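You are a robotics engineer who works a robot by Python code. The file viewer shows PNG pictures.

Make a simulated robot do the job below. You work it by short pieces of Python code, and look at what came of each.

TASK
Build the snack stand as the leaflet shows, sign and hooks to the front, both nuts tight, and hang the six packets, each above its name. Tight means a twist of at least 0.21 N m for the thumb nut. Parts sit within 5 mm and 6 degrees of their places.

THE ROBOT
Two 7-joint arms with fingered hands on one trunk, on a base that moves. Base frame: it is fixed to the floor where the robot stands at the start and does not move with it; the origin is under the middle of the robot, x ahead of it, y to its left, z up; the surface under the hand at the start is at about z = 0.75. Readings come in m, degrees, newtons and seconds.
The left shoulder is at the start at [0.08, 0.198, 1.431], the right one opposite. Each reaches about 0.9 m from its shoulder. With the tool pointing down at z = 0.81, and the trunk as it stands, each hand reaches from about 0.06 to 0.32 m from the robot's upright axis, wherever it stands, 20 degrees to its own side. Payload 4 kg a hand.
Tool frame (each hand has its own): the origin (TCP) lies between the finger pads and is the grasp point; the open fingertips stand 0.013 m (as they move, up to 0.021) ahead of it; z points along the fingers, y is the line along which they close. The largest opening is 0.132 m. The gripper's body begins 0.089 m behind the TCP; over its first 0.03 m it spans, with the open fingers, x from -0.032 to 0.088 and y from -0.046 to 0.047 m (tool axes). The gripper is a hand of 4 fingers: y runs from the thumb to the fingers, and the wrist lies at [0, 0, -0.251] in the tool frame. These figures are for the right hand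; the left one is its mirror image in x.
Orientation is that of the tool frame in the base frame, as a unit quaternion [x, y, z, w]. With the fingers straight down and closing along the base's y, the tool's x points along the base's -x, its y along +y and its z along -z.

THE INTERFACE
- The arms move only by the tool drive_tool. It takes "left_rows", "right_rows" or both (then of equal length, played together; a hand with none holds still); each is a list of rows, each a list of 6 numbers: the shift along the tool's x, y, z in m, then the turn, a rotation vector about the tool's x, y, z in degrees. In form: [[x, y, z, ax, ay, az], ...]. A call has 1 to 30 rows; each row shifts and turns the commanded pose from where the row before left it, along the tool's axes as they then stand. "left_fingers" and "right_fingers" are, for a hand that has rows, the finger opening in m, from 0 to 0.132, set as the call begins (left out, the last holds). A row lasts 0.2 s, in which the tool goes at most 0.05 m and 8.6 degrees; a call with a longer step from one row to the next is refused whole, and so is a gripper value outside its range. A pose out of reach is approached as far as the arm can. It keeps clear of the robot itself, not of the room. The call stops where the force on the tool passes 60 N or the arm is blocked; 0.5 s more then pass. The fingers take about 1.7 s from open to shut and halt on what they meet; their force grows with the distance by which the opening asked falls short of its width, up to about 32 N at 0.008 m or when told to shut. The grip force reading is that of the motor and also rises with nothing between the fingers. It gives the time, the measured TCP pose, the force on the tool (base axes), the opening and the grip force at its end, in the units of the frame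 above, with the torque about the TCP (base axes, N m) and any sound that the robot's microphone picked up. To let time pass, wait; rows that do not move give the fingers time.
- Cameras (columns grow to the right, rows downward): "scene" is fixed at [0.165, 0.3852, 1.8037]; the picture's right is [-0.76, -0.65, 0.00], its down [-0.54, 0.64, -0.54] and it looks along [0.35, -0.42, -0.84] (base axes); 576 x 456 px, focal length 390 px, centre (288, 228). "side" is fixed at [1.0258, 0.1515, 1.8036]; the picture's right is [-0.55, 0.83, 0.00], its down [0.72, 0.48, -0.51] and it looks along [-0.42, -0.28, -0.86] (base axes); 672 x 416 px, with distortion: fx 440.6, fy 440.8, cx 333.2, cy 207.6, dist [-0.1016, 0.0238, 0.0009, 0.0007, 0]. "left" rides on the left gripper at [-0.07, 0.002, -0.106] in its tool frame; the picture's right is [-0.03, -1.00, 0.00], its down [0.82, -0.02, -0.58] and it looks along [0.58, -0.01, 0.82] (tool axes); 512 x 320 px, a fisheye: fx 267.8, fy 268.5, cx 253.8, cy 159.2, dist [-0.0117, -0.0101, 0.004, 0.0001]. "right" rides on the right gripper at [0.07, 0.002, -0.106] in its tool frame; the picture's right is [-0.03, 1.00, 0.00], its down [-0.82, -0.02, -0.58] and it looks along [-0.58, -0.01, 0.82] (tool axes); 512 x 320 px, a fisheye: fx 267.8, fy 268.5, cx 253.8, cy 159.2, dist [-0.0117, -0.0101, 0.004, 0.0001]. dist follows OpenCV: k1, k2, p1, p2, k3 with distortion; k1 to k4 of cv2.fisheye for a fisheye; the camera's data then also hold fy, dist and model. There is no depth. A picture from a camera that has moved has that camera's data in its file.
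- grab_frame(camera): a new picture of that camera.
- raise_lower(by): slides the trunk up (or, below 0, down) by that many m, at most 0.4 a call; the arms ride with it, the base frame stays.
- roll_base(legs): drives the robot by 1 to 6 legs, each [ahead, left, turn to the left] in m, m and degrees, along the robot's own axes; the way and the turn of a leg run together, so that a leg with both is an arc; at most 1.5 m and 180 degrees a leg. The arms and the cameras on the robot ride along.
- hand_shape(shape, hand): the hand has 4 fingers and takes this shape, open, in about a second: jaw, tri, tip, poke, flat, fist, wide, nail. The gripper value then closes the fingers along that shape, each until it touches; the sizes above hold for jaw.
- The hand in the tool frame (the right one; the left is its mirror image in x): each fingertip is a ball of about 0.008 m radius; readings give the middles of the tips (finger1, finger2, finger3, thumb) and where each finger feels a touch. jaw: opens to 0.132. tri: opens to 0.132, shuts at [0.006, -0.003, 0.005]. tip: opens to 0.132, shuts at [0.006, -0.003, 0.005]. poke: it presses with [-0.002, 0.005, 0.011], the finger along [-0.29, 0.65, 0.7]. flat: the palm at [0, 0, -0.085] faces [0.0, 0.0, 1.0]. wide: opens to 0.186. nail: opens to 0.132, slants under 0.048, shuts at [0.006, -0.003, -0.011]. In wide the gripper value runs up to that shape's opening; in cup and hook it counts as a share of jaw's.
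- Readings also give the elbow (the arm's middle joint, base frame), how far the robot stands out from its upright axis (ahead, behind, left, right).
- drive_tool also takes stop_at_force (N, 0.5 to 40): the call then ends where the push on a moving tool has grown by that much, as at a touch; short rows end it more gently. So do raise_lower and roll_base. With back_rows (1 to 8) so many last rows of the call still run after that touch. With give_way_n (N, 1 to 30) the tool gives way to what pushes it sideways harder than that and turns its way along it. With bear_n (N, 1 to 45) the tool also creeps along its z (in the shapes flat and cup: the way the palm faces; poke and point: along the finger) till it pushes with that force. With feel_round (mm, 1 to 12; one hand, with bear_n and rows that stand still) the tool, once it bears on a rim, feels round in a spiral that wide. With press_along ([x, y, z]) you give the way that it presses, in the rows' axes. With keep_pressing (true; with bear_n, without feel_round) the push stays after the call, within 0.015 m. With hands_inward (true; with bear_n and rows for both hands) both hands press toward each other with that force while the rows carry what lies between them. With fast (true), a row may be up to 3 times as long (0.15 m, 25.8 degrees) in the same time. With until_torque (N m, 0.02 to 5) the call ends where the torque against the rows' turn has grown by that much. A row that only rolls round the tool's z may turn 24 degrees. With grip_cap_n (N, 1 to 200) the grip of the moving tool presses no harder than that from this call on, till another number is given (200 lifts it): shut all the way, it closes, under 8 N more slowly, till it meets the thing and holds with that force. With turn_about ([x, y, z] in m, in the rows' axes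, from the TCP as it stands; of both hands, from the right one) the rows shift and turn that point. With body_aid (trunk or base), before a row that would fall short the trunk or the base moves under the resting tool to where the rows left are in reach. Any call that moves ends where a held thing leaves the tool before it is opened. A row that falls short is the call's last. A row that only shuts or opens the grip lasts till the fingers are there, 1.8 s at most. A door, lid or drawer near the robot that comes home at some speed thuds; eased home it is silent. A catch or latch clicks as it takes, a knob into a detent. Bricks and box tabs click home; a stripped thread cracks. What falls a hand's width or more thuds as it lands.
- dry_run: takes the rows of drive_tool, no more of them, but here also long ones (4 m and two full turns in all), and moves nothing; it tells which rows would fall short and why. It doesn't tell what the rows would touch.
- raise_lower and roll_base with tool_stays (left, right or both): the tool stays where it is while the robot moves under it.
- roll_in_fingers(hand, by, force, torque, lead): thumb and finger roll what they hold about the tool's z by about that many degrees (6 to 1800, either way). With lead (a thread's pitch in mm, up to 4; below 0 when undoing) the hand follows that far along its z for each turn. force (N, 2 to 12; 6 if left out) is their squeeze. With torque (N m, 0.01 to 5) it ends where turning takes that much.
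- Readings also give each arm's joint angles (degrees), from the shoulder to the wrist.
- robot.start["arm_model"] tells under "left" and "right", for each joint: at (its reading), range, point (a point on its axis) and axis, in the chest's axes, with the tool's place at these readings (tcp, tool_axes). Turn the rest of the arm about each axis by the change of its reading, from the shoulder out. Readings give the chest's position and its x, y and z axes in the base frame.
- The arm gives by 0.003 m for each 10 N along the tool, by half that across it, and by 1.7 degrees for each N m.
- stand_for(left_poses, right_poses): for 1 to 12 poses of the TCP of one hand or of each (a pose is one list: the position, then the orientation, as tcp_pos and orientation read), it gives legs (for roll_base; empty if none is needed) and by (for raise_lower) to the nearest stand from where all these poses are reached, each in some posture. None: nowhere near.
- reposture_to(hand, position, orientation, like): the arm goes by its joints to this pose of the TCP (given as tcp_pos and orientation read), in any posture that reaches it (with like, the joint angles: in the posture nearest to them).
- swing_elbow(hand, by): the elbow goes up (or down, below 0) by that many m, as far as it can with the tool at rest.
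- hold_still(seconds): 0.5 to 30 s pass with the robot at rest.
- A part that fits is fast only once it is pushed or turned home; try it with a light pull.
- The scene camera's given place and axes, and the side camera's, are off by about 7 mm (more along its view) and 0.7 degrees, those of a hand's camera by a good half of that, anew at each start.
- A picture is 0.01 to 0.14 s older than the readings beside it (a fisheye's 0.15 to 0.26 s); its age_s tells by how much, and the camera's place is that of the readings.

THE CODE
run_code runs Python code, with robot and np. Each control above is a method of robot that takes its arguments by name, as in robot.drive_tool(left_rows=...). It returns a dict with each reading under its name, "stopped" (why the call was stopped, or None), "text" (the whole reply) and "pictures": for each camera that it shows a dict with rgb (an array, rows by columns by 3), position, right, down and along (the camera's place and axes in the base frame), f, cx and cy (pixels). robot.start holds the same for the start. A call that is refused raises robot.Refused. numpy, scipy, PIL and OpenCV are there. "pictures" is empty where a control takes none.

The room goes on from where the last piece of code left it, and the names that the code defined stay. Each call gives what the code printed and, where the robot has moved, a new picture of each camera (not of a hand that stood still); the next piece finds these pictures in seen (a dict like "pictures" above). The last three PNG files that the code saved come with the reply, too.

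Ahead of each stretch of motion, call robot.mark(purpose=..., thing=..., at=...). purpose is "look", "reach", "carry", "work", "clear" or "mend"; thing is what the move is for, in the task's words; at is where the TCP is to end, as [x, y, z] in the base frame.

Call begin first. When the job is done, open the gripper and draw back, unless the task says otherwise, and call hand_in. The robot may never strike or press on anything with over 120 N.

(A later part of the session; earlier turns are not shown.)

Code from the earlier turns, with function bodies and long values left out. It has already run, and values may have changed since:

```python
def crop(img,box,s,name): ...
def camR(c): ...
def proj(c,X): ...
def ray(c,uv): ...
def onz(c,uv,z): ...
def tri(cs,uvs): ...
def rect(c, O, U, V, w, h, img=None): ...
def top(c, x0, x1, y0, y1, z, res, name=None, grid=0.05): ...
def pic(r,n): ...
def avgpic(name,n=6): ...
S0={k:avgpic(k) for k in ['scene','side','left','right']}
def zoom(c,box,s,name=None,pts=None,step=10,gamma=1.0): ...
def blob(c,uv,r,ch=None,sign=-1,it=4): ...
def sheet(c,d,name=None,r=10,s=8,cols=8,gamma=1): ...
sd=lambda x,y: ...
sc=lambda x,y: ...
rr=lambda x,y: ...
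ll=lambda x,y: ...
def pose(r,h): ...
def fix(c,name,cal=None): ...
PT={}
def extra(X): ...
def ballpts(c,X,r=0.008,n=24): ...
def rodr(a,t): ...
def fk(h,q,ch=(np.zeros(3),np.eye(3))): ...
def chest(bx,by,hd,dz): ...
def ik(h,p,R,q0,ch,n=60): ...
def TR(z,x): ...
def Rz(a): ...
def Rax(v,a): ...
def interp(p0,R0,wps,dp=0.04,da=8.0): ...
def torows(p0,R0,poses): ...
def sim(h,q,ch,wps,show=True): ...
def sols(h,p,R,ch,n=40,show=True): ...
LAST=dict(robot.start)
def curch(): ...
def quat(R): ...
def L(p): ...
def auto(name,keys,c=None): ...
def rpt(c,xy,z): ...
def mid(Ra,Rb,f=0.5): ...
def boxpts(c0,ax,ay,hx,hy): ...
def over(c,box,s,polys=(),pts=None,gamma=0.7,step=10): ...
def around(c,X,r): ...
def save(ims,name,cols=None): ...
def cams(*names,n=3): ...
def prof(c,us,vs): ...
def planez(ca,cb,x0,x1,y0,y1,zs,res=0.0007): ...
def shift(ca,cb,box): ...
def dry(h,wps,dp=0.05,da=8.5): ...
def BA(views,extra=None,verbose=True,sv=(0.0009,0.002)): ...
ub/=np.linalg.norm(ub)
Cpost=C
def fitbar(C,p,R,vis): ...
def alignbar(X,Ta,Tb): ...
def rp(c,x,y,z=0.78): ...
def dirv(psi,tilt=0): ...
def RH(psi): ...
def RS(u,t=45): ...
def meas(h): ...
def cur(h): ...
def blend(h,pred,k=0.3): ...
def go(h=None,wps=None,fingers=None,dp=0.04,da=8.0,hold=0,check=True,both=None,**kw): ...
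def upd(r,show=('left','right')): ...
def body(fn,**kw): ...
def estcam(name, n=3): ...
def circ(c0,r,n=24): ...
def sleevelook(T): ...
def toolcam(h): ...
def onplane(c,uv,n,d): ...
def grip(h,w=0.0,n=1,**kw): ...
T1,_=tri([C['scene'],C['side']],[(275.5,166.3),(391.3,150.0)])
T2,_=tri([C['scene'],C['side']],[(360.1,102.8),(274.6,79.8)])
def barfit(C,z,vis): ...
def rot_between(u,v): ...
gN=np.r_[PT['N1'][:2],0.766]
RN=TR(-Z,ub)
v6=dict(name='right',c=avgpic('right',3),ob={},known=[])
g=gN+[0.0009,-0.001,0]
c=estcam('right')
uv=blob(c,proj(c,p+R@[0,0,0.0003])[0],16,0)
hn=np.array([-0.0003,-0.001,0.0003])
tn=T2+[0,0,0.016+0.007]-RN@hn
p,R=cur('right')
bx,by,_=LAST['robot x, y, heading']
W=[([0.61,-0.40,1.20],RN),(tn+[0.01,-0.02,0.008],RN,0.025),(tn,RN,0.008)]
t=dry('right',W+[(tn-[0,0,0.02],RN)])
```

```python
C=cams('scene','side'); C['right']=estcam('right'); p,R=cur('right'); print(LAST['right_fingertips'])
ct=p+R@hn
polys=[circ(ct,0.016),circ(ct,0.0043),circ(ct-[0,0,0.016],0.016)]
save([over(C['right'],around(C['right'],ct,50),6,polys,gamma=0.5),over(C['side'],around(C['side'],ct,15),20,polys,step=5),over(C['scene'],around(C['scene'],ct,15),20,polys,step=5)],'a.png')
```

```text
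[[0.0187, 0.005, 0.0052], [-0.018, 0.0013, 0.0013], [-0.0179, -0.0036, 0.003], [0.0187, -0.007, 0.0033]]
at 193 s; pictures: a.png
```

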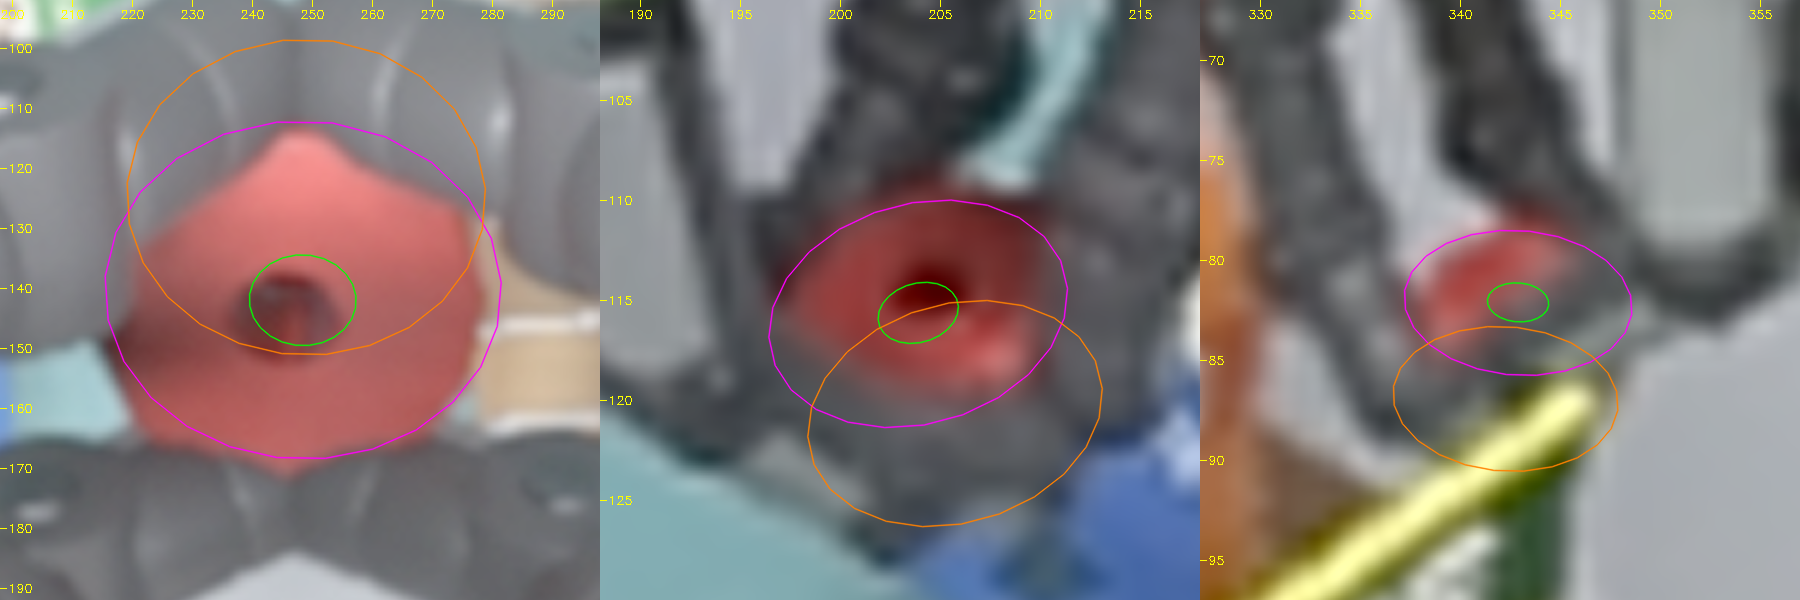

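```python
tc=toolcam('right')
Xh,e=tri([C['right'],C['side']],[(245.3,145.3),(204.6,114.3)]); print(R.T@(Xh-p),e, onplane(tc,[(245.3,145.3)],[0,0,1],0.0))
hn=onplane(tc,[(245.3,145.3)],[0,0,1],0.0)[0]
tn=T2+[0,0,0.016+0.006]-RN@hn
W=[([0.61,-0.40,1.20],RN),(tn+[0.01,-0.02,0.008],RN,0.025),(tn,RN,0.008)]
go('right',W,hold=2)
C=cams('scene','side'); C['right']=estcam('right'); p,R=cur('right'); ct=p+R@hn
polys=[circ(ct,0.016),circ(ct,0.0043),circ(T2-[0,0,0.013],0.0135)]
save([over(C['right'],around(C['right'],ct,60),5,polys,gamma=0.5,pts=T2),over(C['side'],around(C['side'],ct-[0,0,0.01],17),17.5,polys,step=5,pts=T2),over(C['scene'],around(C['scene'],ct-[0,0,0.01],17),17.5,polys,step=5,pts=T2)],'a.png'); print(ct-T2)
```

```text
[ 0.00097635 -0.00255885 -0.00364258] [array([-0.5, -1. ]), array([-0.2, -0.1])] [[-4.19278891e-04 -2.09494702e-03 -1.38777878e-17]]
t=195.9 stopped=None base [0.004, -0.2241, -0.0] chest z 1.4249
  right [0.538, -0.3229, 1.1816] F [0.07, 0.6, 0.07] T [0.01, 0.01, -0.02] w 0.0038 g 14.9 q [-12.0, 6.8, 94.9, 15.4, 70.5, -160.1, 87.7]
  * right_touch [[0.015, 0.0025, 0.0035], [-0.0159, -0.0015, 0.0042], [-0.0158, -0.0031, 0.0037], [0.017, -0.0039, 0.0025]]
  miss mm [0.9 1.9 0.5] deg [-0.08 -0.08  0.05]
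[0.00025688 0.00055939 0.02214152]
at 196 s; pictures: scene, right, side, a.png
```

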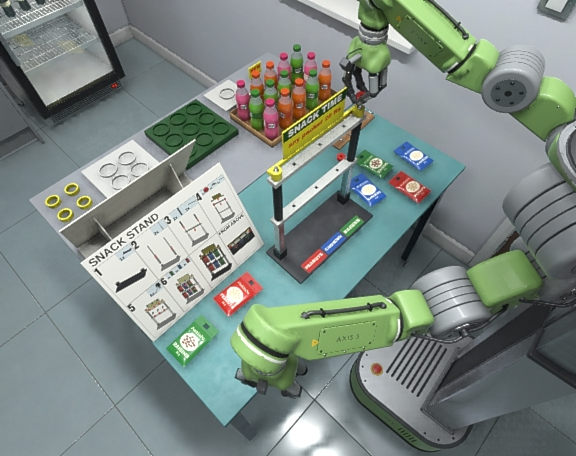

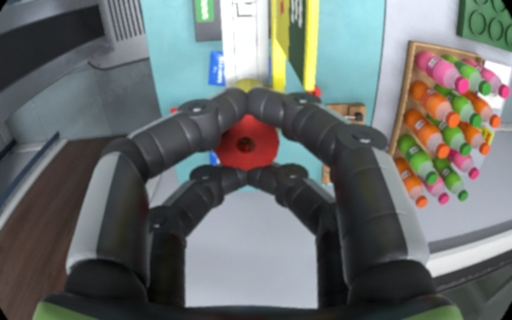

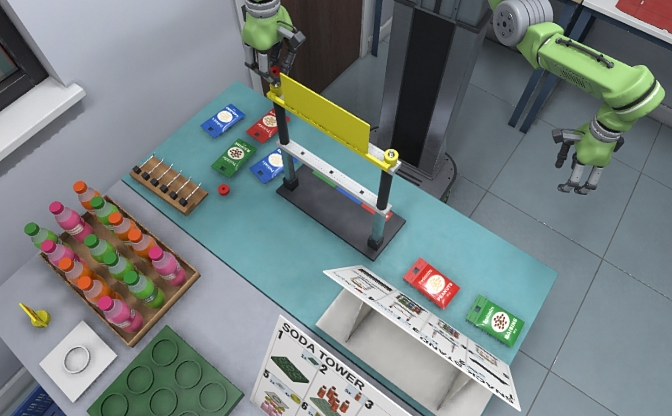

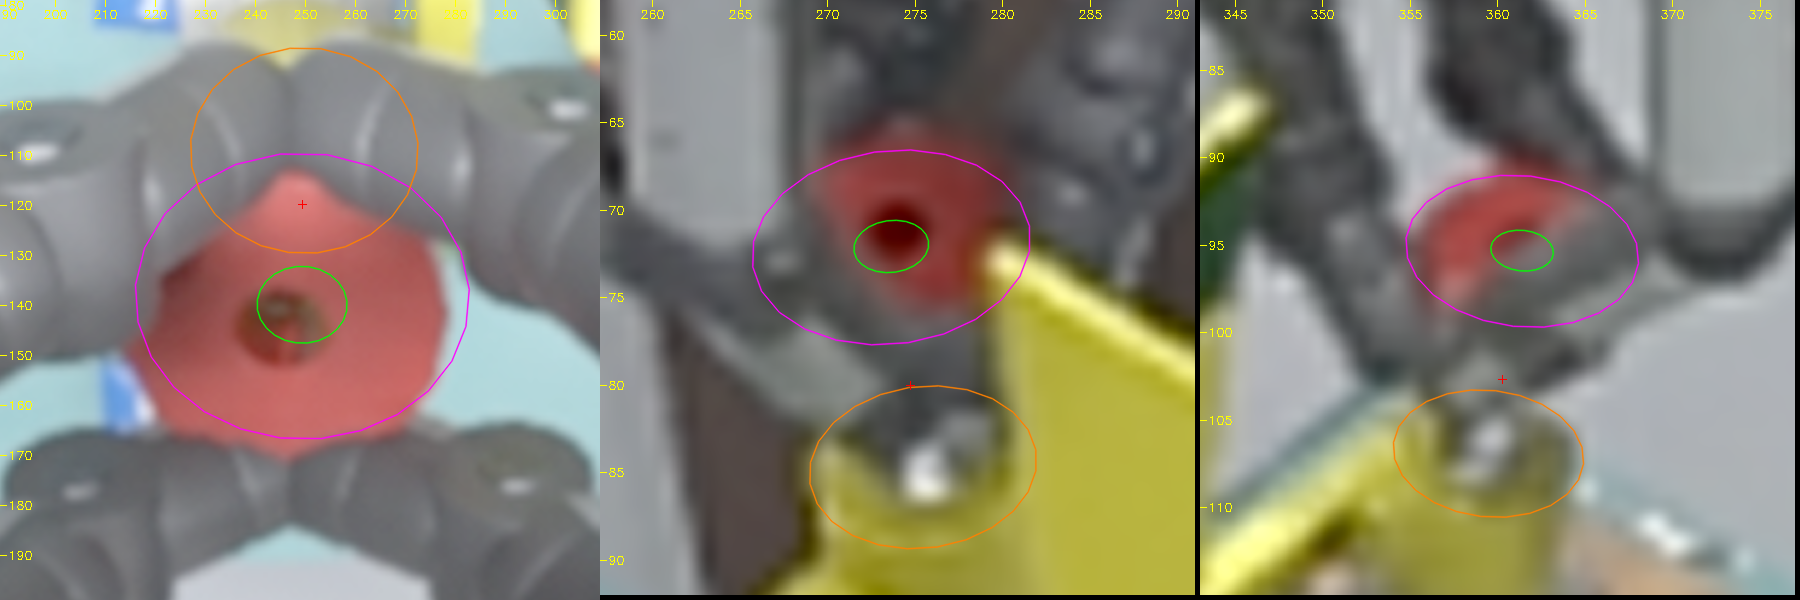

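```python
for h in('right','left'):
    c=robot.grab_frame(camera=h)['pictures'][h]; pm,Rm=meas(h); print(h,np.round(Rm.T@(c['position']-pm),4),np.round(Rm.T@c['along'],4), np.round(pose(robot.start,h)[1].T@(S0[h]['position']-pose(robot.start,h)[0]),4),np.round(pose(robot.start,h)[1].T@(robot.start['pictures'][h]['position']-pose(robot.start,h)[0]),4))
print('meas',meas('right')[0],'est',cur('right')[0])
c=fix(avgpic('right',2),'right')
Xh,e=tri([c,C['side'],C['scene']],[(245,144.5),(273.9,71.0),(360.9,94.9)]); print(Xh-T2,e)
Xh,e=tri([C['side'],C['scene']],[(273.9,71.0),(360.9,94.9)]); print(Xh-T2,e)
```

```text
right [ 0.068   0.0002 -0.1067] [-0.5774 -0.016   0.8163] [ 0.07    0.0021 -0.1054] [ 0.07    0.0021 -0.1054]
left [-0.0706  0.0023 -0.1078] [ 0.5771 -0.0121  0.8166] [-0.0698  0.0025 -0.1077] [-0.0698  0.0025 -0.1077]
meas [ 0.538  -0.3229  1.1816] est [ 0.53740075 -0.32420651  1.18126802]
[-0.00022438  0.00192742  0.02506094] [array([ 1.9, -1.5]), array([0.2, 0.1]), array([ 0.5, -0.2])]
[0.00039192 0.00229629 0.02503213] [array([0.2, 0.3]), array([ 0.2, -0.3])]
at 196 s; pictures: none, as the robot has not moved
```

```python
def estcam(name,n=3): return fix(avgpic(name,n),name)
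p,R=cur('right'); q=p+[-0.0001,-0.002,0]
r=go('right',[(q-[0,0,0.002],R,0.003),(q-[0,0,0.024],R,0.002)],stop_at_force=2.5)
C=cams('scene','side','right'); p,R=cur('right'); ct=p+R@hn
polys=[circ(ct,0.016),circ(ct,0.0043),circ(T2-[0,0,0.013],0.0135)]
save([over(C['right'],around(C['right'],ct,60),5,polys,gamma=0.5,pts=T2),over(C['side'],around(C['side'],ct-[0,0,0.01],17),17.5,polys,step=5,pts=T2),over(C['scene'],around(C['scene'],ct-[0,0,0.01],17),17.5,polys,step=5,pts=T2)],'a.png'); print(ct-T2)
```

```text
t=198.0 stopped=stopped in row 8 (right hand): the force on the tool changed by as much as was asked; the  base [0.004, -0.2241, -0.0] chest z 1.4249
  right [0.537, -0.3253, 1.1692] F [0.5, 0.2, 0.5] T [0.05, -0.02, 0.04] w 0.0036 g 14.6 q [-11.6, 5.0, 93.2, 18.5, 69.2, -158.3, 85.9]
  * right_touch [[0.0147, 0.0019, 0.0047], [-0.0141, -0.0016, 0.0028], [-0.0153, -0.0023, 0.0034], [0.0166, -0.0039, 0.0034]]
  miss mm [-0.3  0.9 11.9] deg [ 0.11  0.1  -0.13]
[-0.00014413 -0.00053174  0.01007513]
at 198 s; pictures: scene, right, side, a.png
```

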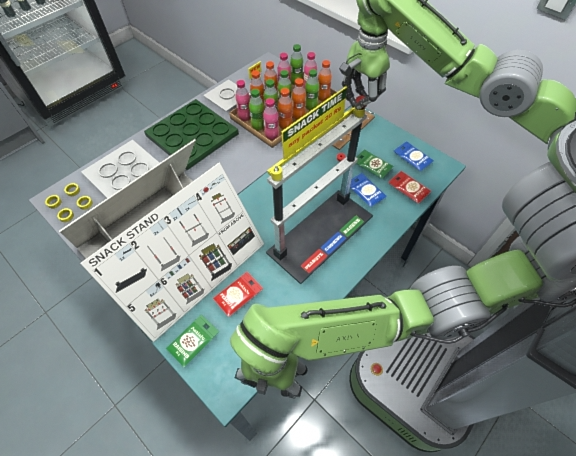

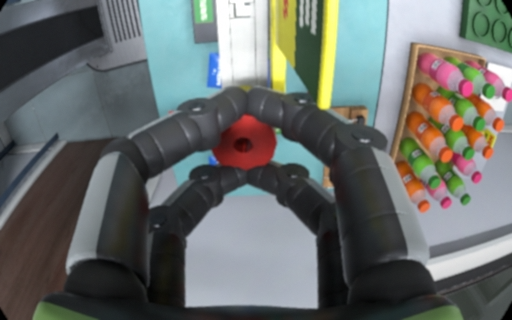

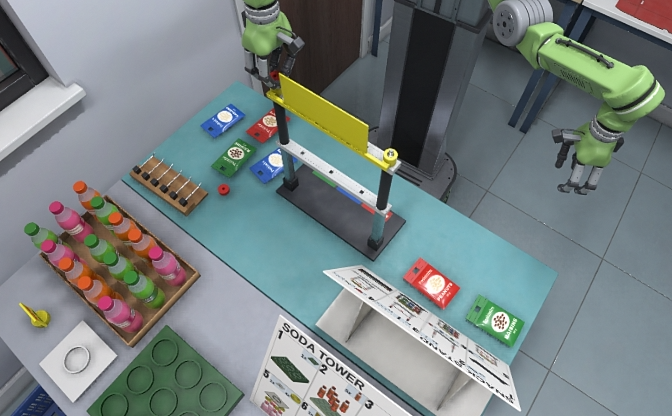

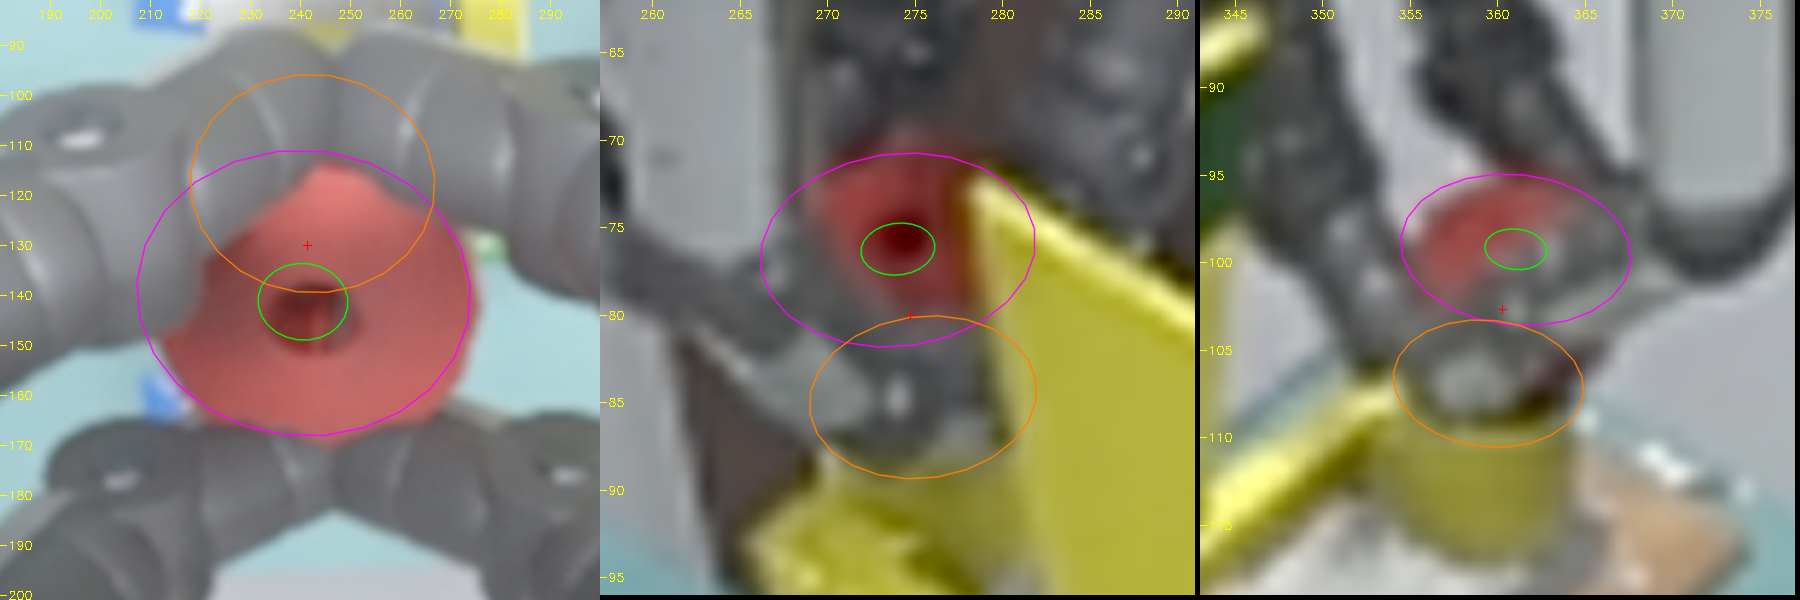

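```python
robot.mark(purpose='work',thing='first thumb nut',at=L(cur('right')[0]-[0,0,0.01]))
q0=LAST['right_joint angles']
r=upd(robot.roll_in_fingers(hand='right',by=45,force=6,lead=1.5,torque=0.3),('right',)); print(r['text'])
```

```text
t=204.1 stopped=None base [0.004, -0.2241, -0.0] chest z 1.4249
  right [0.5373, -0.3266, 1.1702] F [0.18, -0.69, -0.42] T [0.03, -0.01, -0.02] w 0.0052 g 2.0 q [-11.7, 5.3, 96.6, 13.0, 64.5, -153.2, 126.2]
  * right_touch [[0.012, 0.006, 0.0039], [-0.0119, 0.005, 0.0044], [-0.0136, -0.007, 0.0043], [0.0153, -0.0072, 0.0045]]
  * fingers rolled 45.0
  * strokes 1
clock: 204.1
left_tcp_pos: [0.3024, 0.2828, 1.0254]
left_orientation: [0.538, 0.843, 0.003, 0.001]
left_ft_force: [-0.1, 0.0, 0.0]
left_mean force: [-0.21, 0.0, 0.08]
left_ft_torque: [-0.01, -0.03, 0.0]
left_grip_width: 0.0453
left_gripper_force: 0.0
left_shape: jaw
left_fingertips: [[-0.0184, 0.0301, 0.0052], [0.0179, 0.0299, 0.0054], [0.018, -0.0295, 0.0053], [-0.0179, -0.0302, 0.0052]]
left_joint angles: [54.5, -28.2, 83.1, 54.5, 54.4, -140.3, 24.4]
left_elbow: [0.1245, 0.0382, 1.209]
right_tcp_pos: [0.5373, -0.3266, 1.1702]
right_orientation: [0.939, 0.344, 0.0, 0.0]
right_ft_force: [-0.3, -0.6, 0.4]
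right_mean force: [0.18, -0.69, -0.42]
right_ft_torque: [0.03, -0.01, -0.02]
right_grip_width: 0.0052
right_gripper_force: 2.0
right_shape: tip
right_fingertips: [[0.0184, 0.0084, 0.0038], [-0.0177, 0.0071, 0.0032], [-0.0184, -0.0091, 0.0042], [0.0199, -0.0086, 0.0039]]
right_touch: [[0.012, 0.006, 0.0039], [-0.0119, 0.005, 0.0044], [-0.0136, -0.007, 0.0043], [0.0153, -0.0072, 0.0045]]
right_joint angles: [-11.7, 5.3, 96.6, 13.0, 64.5, -153.2, 126.2]
right_elbow: [0.2486, -0.3901, 1.3257]
trunk travel left (down, up): [-0.834, 0.006]
robot x, y, heading: [0.004, -0.2241, -0.0]
stands out: [0.618, 0.275, 0.56, 0.277]
chest position: [0.0025, -0.2242, 1.4249]
chest axes: [[1.0, 0.003, -0.002], [-0.003, 1.0, -0.0008], [0.002, 0.0008, 1.0]]
fingers rolled: 45.0
strokes: 1
at 204 s; pictures: scene, right, side
```

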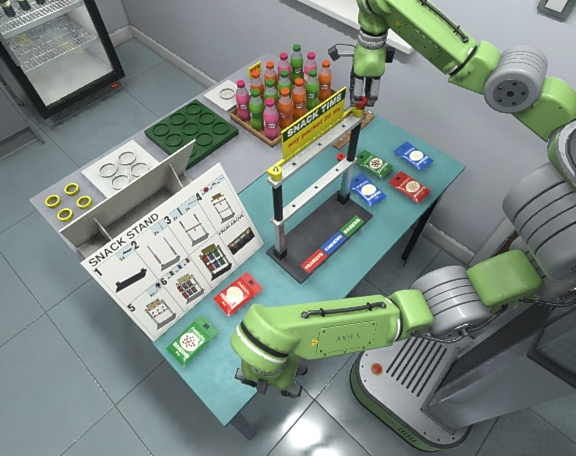

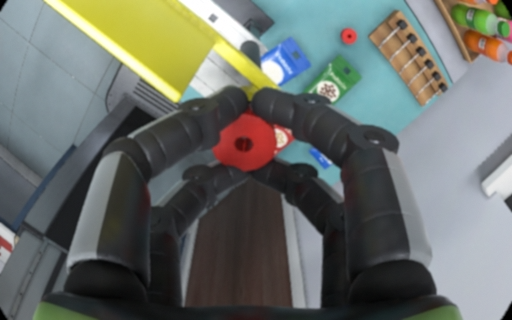

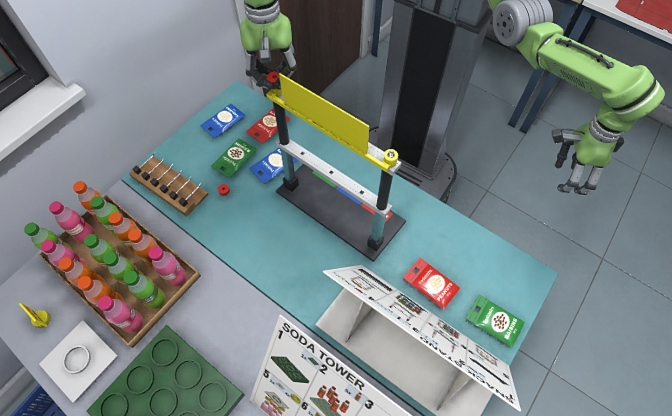

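```python
def alpha(h='right'):
    x=meas(h)[1][:,0]; return -np.degrees(np.arctan2(np.cross(ub,x)[2],ub@x))
def nutz(T,zg):
    C=cams('side',n=2); c=C['side']; uv=blob(c,proj(c,np.r_[T[:2],zg])[0],3.2,0)
    zs=np.arange(zg-0.012,zg+0.012,0.0001); P=proj(c,np.c_[np.tile(T[:2],(len(zs),1)),zs]); e=np.linalg.norm(P-uv,axis=1); return round(zs[e.argmin()],4),round(e.min(),1),np.round(uv,2)
def brief(r,h='right'):
    for k,v in r.items():
        if k!='pictures': LAST[k]=v
    print('t=%.1f a=%.0f'%(r['clock'],alpha(h)),r[h+'_tcp_pos'],'F',r[h+'_ft_force'],'T',r[h+'_ft_torque'],'w',r[h+'_grip_width'],'g',r[h+'_gripper_force'],(r['stopped'] or '')[:100],[k for k in r if 'sound' in k or 'heard' in k])
    return r
def rolls(a,step=20):
    n=max(1,int(np.ceil(abs(a)/step-1e-6))); return [[0,0,0,0,0,a/n]]*n
print(nutz(T2,1.171))
r=brief(robot.drive_tool(right_rows=rolls(18,9),right_fingers=0.0,grip_cap_n=8,bear_n=4,turn_about=[0,-0.0028,0]))
print(nutz(T2,1.171))
r=brief(robot.drive_tool(right_rows=[[0.]*6],right_fingers=0.027,grip_cap_n=200))
print(nutz(T2,1.171),LAST['right_fingertips'])
C=cams('scene','side','right'); ct=np.r_[T2[:2],1.171]
polys=[circ(ct,0.016),circ(ct,0.0043),circ(T2-[0,0,0.013],0.0135)]
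save([over(C['right'],around(C['right'],ct,60),5,polys,gamma=0.5),over(C['side'],around(C['side'],ct-[0,0,0.01],17),17.5,polys,step=5),over(C['scene'],around(C['scene'],ct-[0,0,0.01],17),17.5,polys,step=5)],'a.png')
```

```text
(np.float64(1.1697), np.float64(0.1), array([274.  ,  76.19]))
t=204.9 a=63 [0.5358, -0.3262, 1.1696] F [0.2, 0.0, 2.0] T [0.02, -0.05, 0.01] w 0.0031 g 7.9  []
(np.float64(1.1603), np.float64(2.4), array([277.03,  79.23]))
t=206.2 a=63 [0.5362, -0.3253, 1.1679] F [0.4, -0.2, 0.3] T [0.0, -0.02, 0.02] w 0.0285 g 0.1  []
(np.float64(1.1701), np.float64(0.1), array([273.98,  76.03])) [[0.0175, 0.0223, 0.0053], [-0.0183, 0.0226, 0.0053], [-0.0177, -0.0222, 0.0043], [0.0179, -0.0223, 0.0054]]
at 206 s; pictures: scene, right, side, a.png
```

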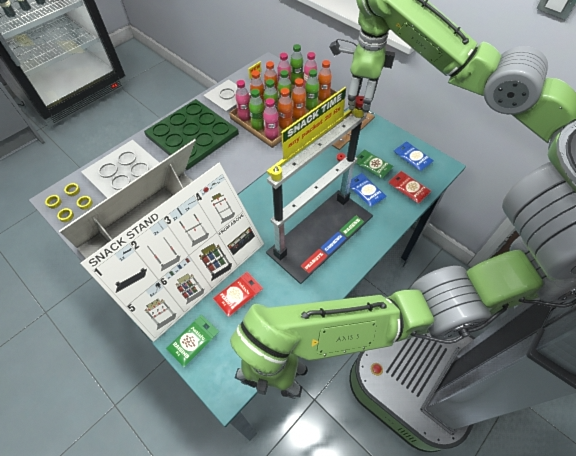

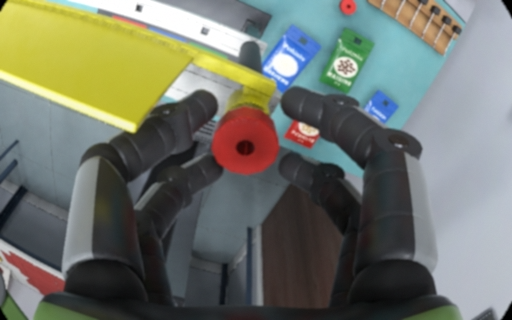

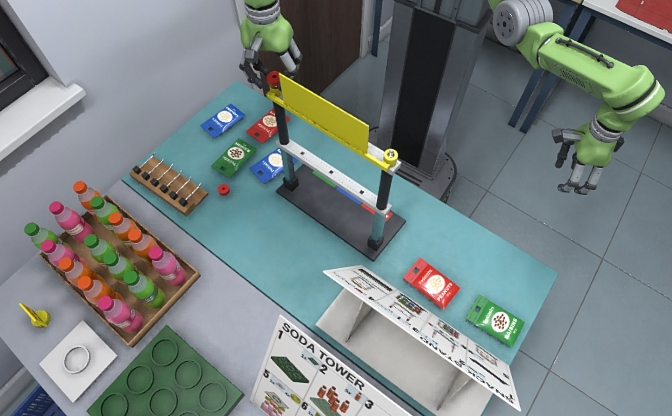

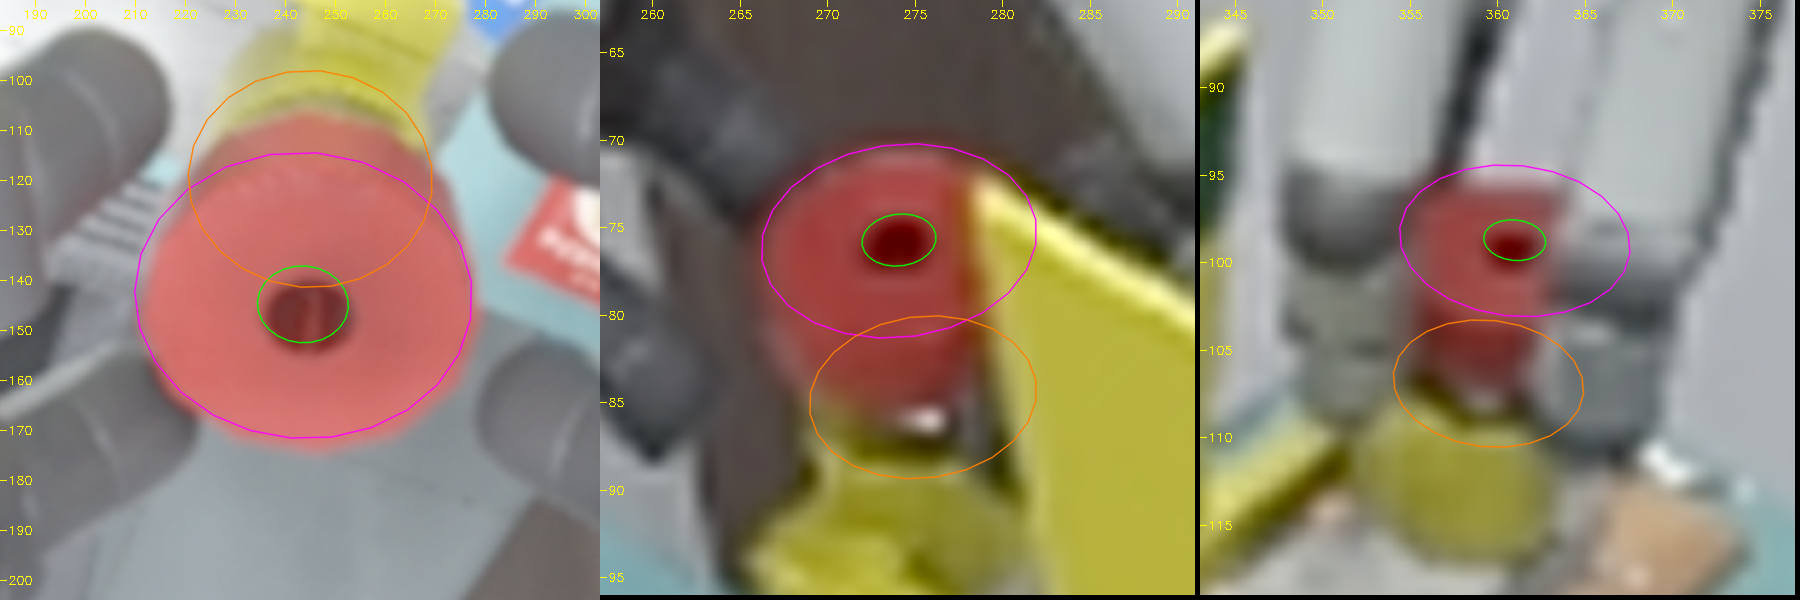

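```python
# the tool axis in the hand picture, from the fingertips' symmetry
print(proj(tc,[[0,0,0],[0,0,-0.002]]))
c=avgpic('right',2); uv=blob(c,(244.3,147.5),14,0); off=onplane(tc,[uv],[0,0,1],-0.0015)[0]; print(uv,off)
def stroke(a0,a1,first=None,w=0.006,until=0.25,bear=3):
    a=alpha() if first is not None else a1
    rows=[[0.]*6]+([first] if first is not None else [])+rolls(a0-a,24)
    r=robot.drive_tool(right_rows=rows,right_fingers=0.027)
    if r['stopped']: return brief(r)
    r=robot.drive_tool(right_rows=[[0.]*6]+rolls(a1-a0,19),right_fingers=w,bear_n=bear,until_torque=until)
    return brief(r)
r=stroke(-12,64,first=[float(off[0]),float(off[1])*0.9,0,0,0,0]); print(r.get('right_touch'))
for i in range(4):
    if r['stopped']: break
    r=stroke(-12,64)
print(r.get('right_touch'),nutz(T2,1.168))
```

```text
[[249.65578055 144.45013766]
 [249.60503987 146.73559195]]
[244.93872956 147.06560604] [-0.00044498 -0.00222885 -0.0015    ]
t=211.0 a=64 [0.5363, -0.3245, 1.1673] F [-0.3, -0.8, 4.4] T [-0.03, 0.0, 0.0] w 0.0059 g 0.8  []
[[0.0144, 0.0068, 0.0038], [-0.0137, 0.0042, 0.0039], [-0.0132, -0.0057, 0.0037], [0.0149, -0.0057, 0.0041]]
t=217.1 a=64 [0.5362, -0.3242, 1.1635] F [-1.0, -0.9, 4.4] T [0.02, -0.01, 0.06] w 0.0037 g 2.1  []
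t=222.8 a=-12 [0.5338, -0.324, 1.152] F [0.4, 0.6, -0.3] T [0.02, -0.03, -0.03] w 0.006 g 0.0 stopped in row 2 (right hand): the held thing left the tool; the commanded pose is now the measured  []
None (np.float64(1.1681), np.float64(0.6), array([274.8 ,  76.67]))
at 223 s; pictures: scene, right, side
```

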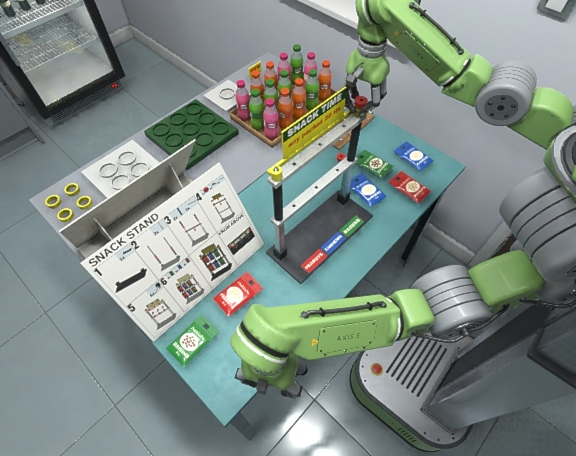

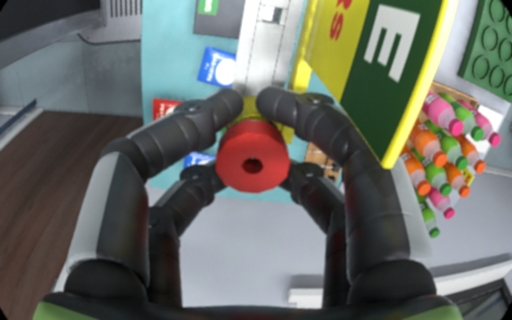

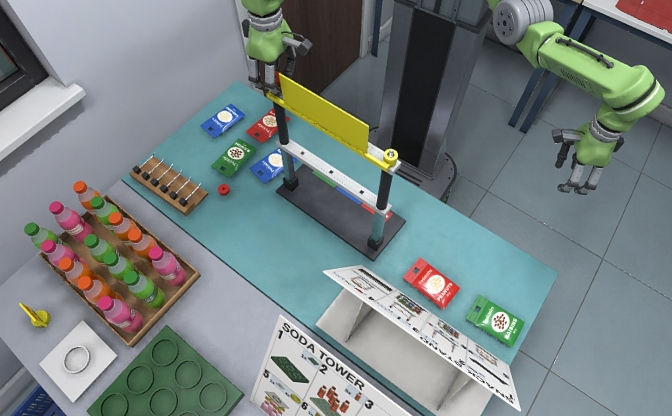

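```python
robot.mark(purpose='mend',thing='first thumb nut',at=L([0.536,-0.3245,1.168]))
r=brief(robot.drive_tool(right_rows=[[0.]*6,[0,0,-0.008,0,0,0],[0,0,-0.008,0,0,0]],right_fingers=0.027))
print(nutz(T2,1.168))
c=avgpic('right',2); uv=blob(c,(250,146),14,0); nz=nutz(T2,1.168)[0]; off=onplane(tc,[uv],[0,0,1],LAST['right_tcp_pos'][2]-nz)[0]; print(uv,off)
C=cams('scene','side','right'); ct=np.r_[T2[:2],1.168]
polys=[circ(ct,0.016),circ(ct,0.0043),circ(T2-[0,0,0.013],0.0135)]
save([over(C['right'],around(C['right'],ct,60),5,polys,gamma=0.5),over(C['side'],around(C['side'],ct-[0,0,0.01],17),17.5,polys,step=5),over(C['scene'],around(C['scene'],ct-[0,0,0.01],17),17.5,polys,step=5)],'a.png')
```

```text
t=224.2 a=-12 [0.5358, -0.3255, 1.1691] F [0.1, 0.3, 0.4] T [-0.01, 0.04, -0.01] w 0.027 g 0.1  []
(np.float64(1.1671), np.float64(2.2), array([272.11,  77.43]))
[252.5180546 147.2562558] [-0.00292433  0.00127039  0.002     ]
at 224 s; pictures: scene, right, side, a.png
```

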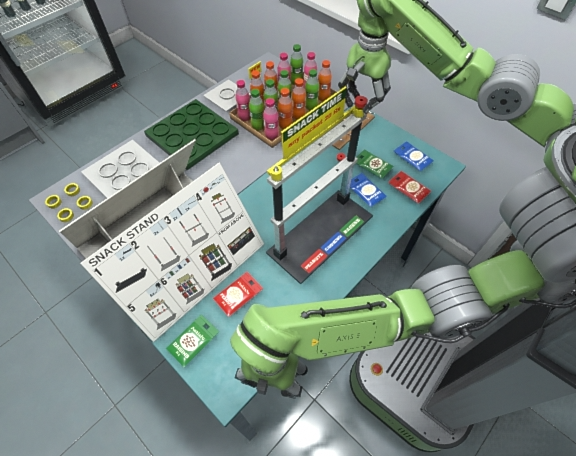

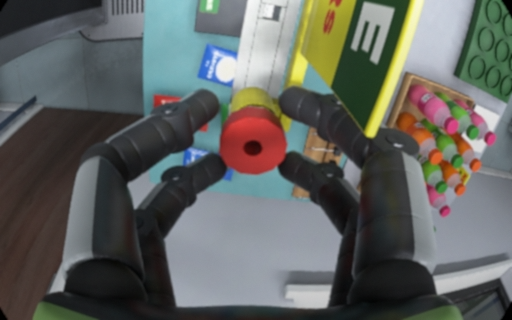

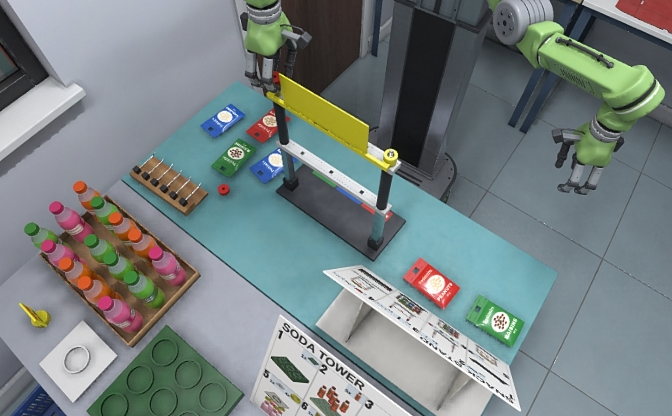

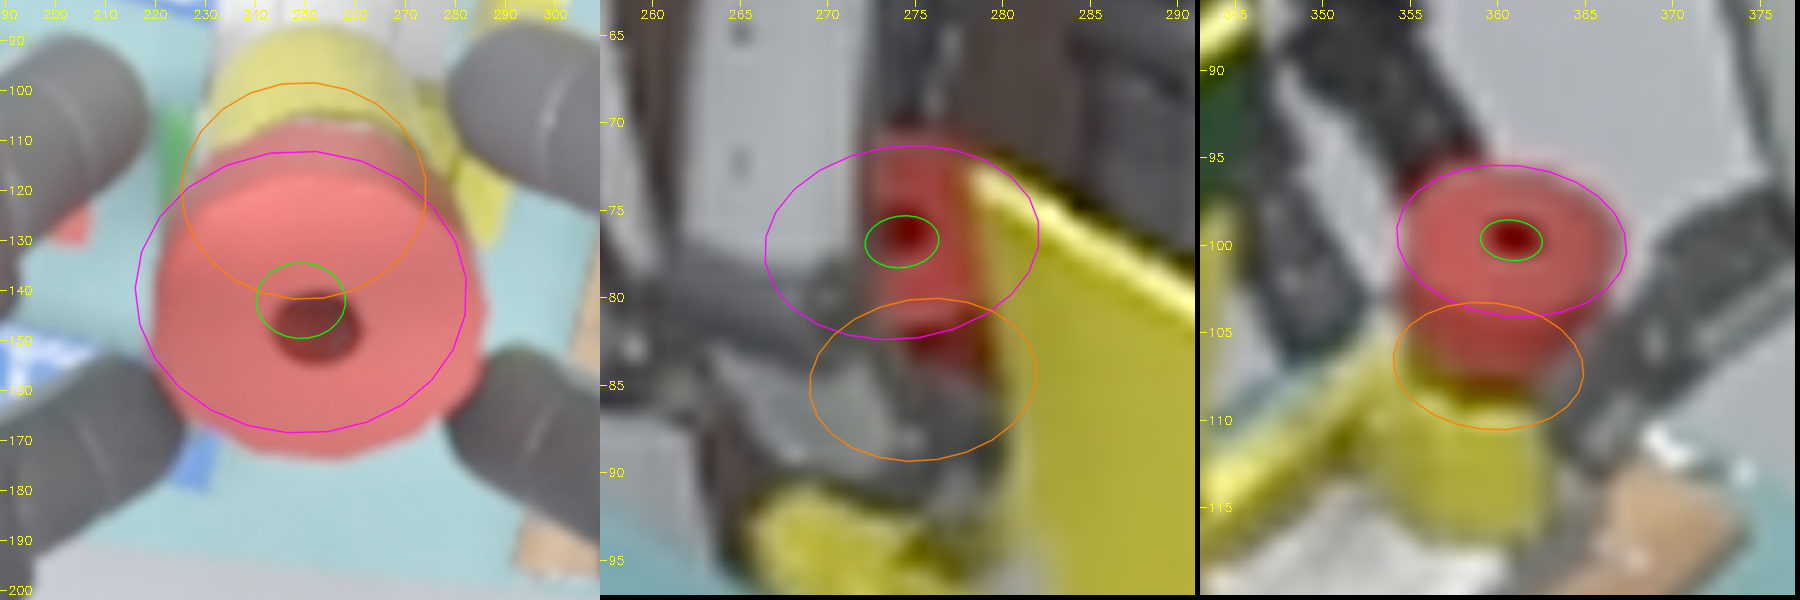

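```python
robot.mark(purpose='work',thing='first thumb nut',at=L([0.536,-0.3245,1.162]))
def fwd(a,w=0.006,until=0.2):
    return brief(robot.drive_tool(right_rows=[[0.]*6]+rolls(a,19),right_fingers=w,until_torque=until))
def back(a,shift=None):
    r=robot.drive_tool(right_rows=[[0.]*6]+([list(map(float,shift))+[0,0,0]] if shift is not None else [])+rolls(-a,24),right_fingers=0.026)
    for k,v in r.items():
        if k!='pictures': LAST[k]=v
    if r['stopped']: brief(r)
    return r
def scenez(T,zg):
    c=cams('scene',n=3)['scene']; uv=blob(c,proj(c,np.r_[T[:2],zg])[0],2.8,0)
    zs=np.arange(zg-0.012,zg+0.012,0.0001); P=proj(c,np.c_[np.tile(T[:2],(len(zs),1)),zs]); e=np.linalg.norm(P-uv,axis=1); return float(round(zs[e.argmin()],4)),float(round(e.min(),1))
print('z',scenez(T2,1.168))
brief(robot.drive_tool(right_rows=[[0,0.001,0,0,0,0]]))
for i in range(6):
    r=fwd(76)
    if r['stopped']: break
    r=back(76,[0,0,0.0006] if i%2 else None)
    if r['stopped']: break
    print('   z',scenez(T2,1.168))
```

```text
z (1.1686, 0.2)
t=224.7 a=-12 [0.5353, -0.3229, 1.1694] F [-0.4, -0.3, 0.8] T [0.01, 0.01, 0.03] w 0.027 g 0.0  []
t=227.6 a=64 [0.5348, -0.323, 1.1694] F [-0.5, 0.0, 0.7] T [-0.03, 0.02, 0.01] w 0.0054 g 1.2  []
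   z (1.1686, 0.2)
t=232.5 a=64 [0.5356, -0.3243, 1.1677] F [0.9, -0.7, -0.6] T [0.04, -0.05, 0.02] w 0.004 g 3.4  []
   z (1.1682, 0.1)
t=237.2 a=64 [0.5342, -0.3254, 1.1662] F [-0.2, 0.6, -0.5] T [-0.01, 0.0, 0.04] w 0.0043 g 4.1  []
   z (1.1677, 0.2)
t=242.2 a=64 [0.5356, -0.324, 1.1663] F [-0.5, 0.0, 1.3] T [0.0, 0.07, 0.04] w 0.009 g 8.4  []
   z (1.1676, 0.1)
t=247.9 a=64 [0.5347, -0.3244, 1.1642] F [-0.4, 0.4, -0.1] T [-0.02, 0.03, 0.04] w 0.0079 g 5.9  []
   z (1.1671, 0.1)
t=252.8 a=64 [0.5346, -0.3242, 1.1669] F [0.4, -0.1, -0.3] T [0.03, 0.03, 0.06] w 0.0065 g 3.6  []
   z (1.1666, 0.1)
at 255 s; pictures: scene, side
```

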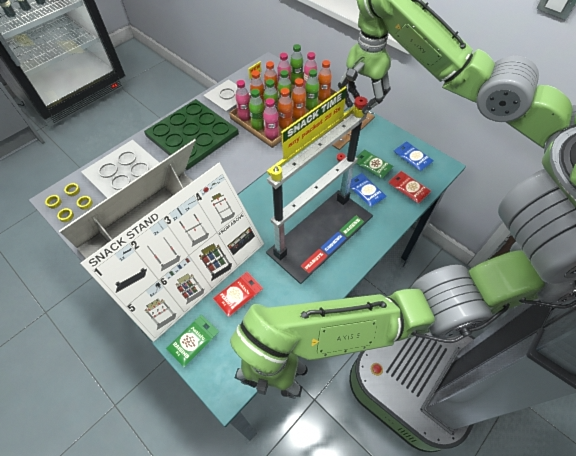

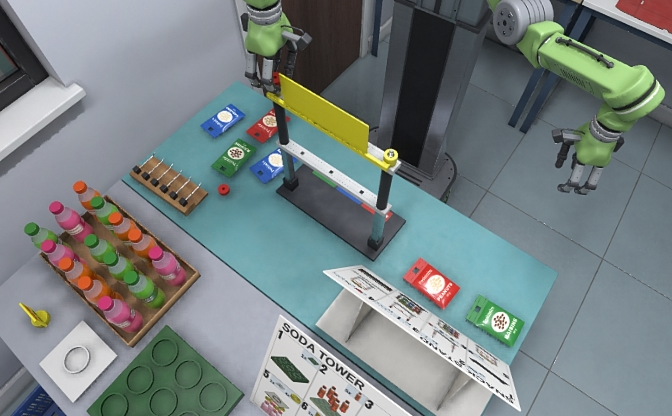

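```python
for i in range(18):
    r=fwd(76)
    if r['stopped'] or abs(r['right_ft_torque'][2])>0.12: break
    r=back(76,[0,0,0.0006] if i in(2,6) else None)
    if r['stopped']: break
    print('   z',scenez(T2,1.165))
```

```text
t=257.4 a=64 [0.5367, -0.3236, 1.1654] F [-0.1, -0.8, -0.3] T [0.0, 0.03, 0.05] w 0.006 g 3.2  []
   z (1.1663, 0.1)
t=262.2 a=64 [0.535, -0.3227, 1.166] F [-0.6, -0.3, -0.8] T [-0.01, 0.0, 0.04] w 0.0081 g 10.0  []
   z (1.166, 0.1)
t=268.1 a=64 [0.5349, -0.3232, 1.1658] F [-1.3, -0.7, 0.4] T [-0.01, 0.03, 0.02] w 0.0075 g 3.3  []
   z (1.1661, 0.1)
t=272.6 a=64 [0.5353, -0.3227, 1.1657] F [-0.4, -0.9, 0.2] T [0.02, 0.01, 0.02] w 0.0064 g 5.7  []
   z (1.1657, 0.2)
t=277.4 a=64 [0.5343, -0.3247, 1.1653] F [-0.3, 0.1, 0.3] T [0.01, -0.04, 0.01] w 0.0049 g 3.1  []
   z (1.1653, 0.1)
t=281.6 a=64 [0.5345, -0.3243, 1.1656] F [0.2, -1.1, 0.0] T [0.0, 0.01, 0.05] w 0.0032 g 2.5  []
   z (1.1652, 0.1)
t=286.5 a=64 [0.5358, -0.3247, 1.1652] F [-0.5, -0.4, -1.5] T [0.0, 0.08, 0.05] w 0.0069 g 3.4  []
   z (1.1651, 0.1)
t=291.5 a=64 [0.535, -0.3241, 1.1629] F [0.6, 0.0, -0.5] T [0.02, -0.01, 0.06] w 0.0086 g 11.1  []
   z (1.1645, 0.2)
t=296.6 a=64 [0.5357, -0.3236, 1.1651] F [0.4, -1.5, 0.2] T [-0.03, 0.03, 0.03] w 0.0049 g 0.8  []
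   z (1.1645, 0.2)
t=301.9 a=63 [0.536, -0.3228, 1.1643] F [1.1, -0.1, -0.1] T [-0.01, 0.04, 0.32] w 0.0069 g 4.9 stopped in row 5 (right hand): the torque grew by the amount asked; the commanded pose is now the me []
at 302 s; pictures: scene, right, side
```

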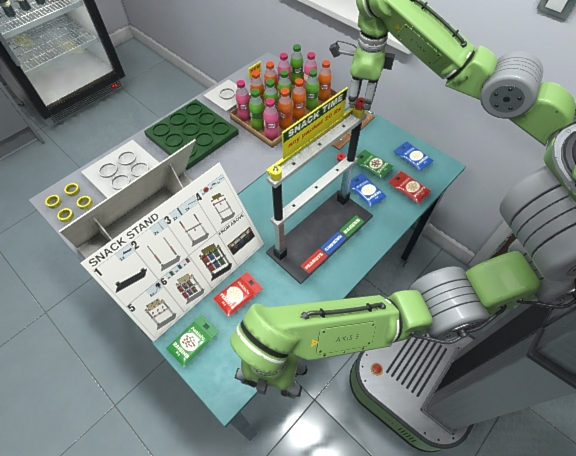

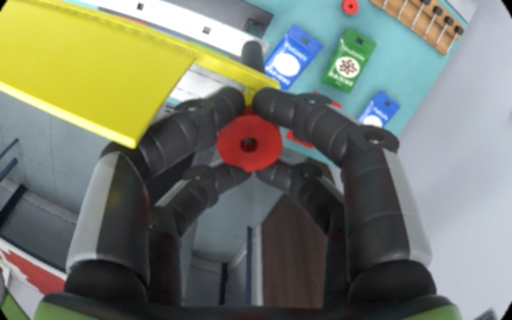

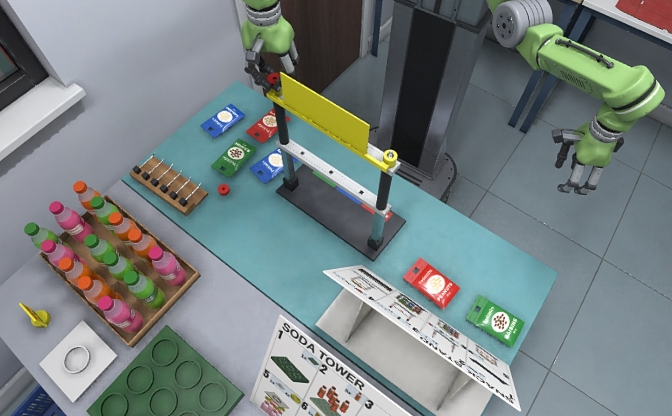

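```python
print(r.get('right_touch'),r['text'][:300])
C=cams('scene','side','right')
print('base corner L',shift(Cpost['side'],C['side'],(368,252,384,266)),shift(Cpost['scene'],C['scene'],(262,246,272,258)),'corner R',shift(Cpost['side'],C['side'],(272,186,286,198)),'front L',shift(Cpost['side'],C['side'],(397,214,410,228)))
print('left ring',blob(C['side'],(390.5,154.5),9,2),proj(C['side'],T1-[0,0,0.012]))
save([over(C['right'],(60,40,320,220),4,gamma=0.6),over(C['side'],around(C['side'],T1,17),17.5,[circ(T1-[0,0,0.013],0.0135)],step=5)],'a.png')
```

```text
[[0.0144, 0.0074, 0.0046], [-0.0129, 0.0055, 0.004], [-0.0143, -0.007, 0.0031], [0.0143, -0.0061, 0.0045]] clock: 301.9
left_tcp_pos: [0.302, 0.284, 1.0237]
left_orientation: [0.538, 0.843, 0.003, 0.001]
left_ft_force: [-0.6, 0.0, -0.8]
left_ft_torque: [0.0, 0.02, -0.03]
left_grip_width: 0.0453
left_gripper_force: 0.0
left_shape: jaw
left_fingertips: [[-0.0184, 0.0301, 0.0052], [0.0179, 0.0299, 0.0054], 
base corner L (np.float64(0.0), np.float64(0.0)) (np.float64(-3.1), np.float64(1.7)) corner R (np.float64(-0.3), np.float64(0.1)) front L (np.float64(0.0), np.float64(-0.1))
left ring [395.5383518  151.29407868] [[390.8774129  154.33776303]]
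at 302 s; pictures: none, as the robot has not moved
```

```python
back(55)
print('z',scenez(T2,1.164),'a',alpha())
r=brief(robot.drive_tool(right_rows=[[0.]*6],right_fingers=0.003))
c1=avgpic('right',2)
r=brief(robot.drive_tool(right_rows=rolls(36,3),until_torque=0.27)); print(r.get('right_touch'))
c2=avgpic('right',2)
save([zoom(c1,(190,90,310,200),5,gamma=0.7),zoom(c2,(190,90,310,200),5,gamma=0.7)],'c.png')
```

```text
z (1.1651, 0.1) a 8.080900707636737
t=306.1 a=8 [0.5344, -0.326, 1.1638] F [0.5, -0.9, -4.4] T [0.02, -0.02, 0.1] w 0.0053 g 14.6  []
t=307.8 a=17 [0.5358, -0.3246, 1.1657] F [0.6, 0.8, 0.0] T [-0.05, -0.01, 0.3] w 0.0033 g 1.8 stopped in row 4 (right hand): the torque grew by the amount asked; the commanded pose is now the me []
[[0.0143, 0.0075, 0.0044], [-0.0143, 0.0044, 0.0053], [-0.0144, -0.0045, 0.0038], [0.0133, -0.0073, 0.0051]]
at 308 s; pictures: scene, right, side, c.png
```

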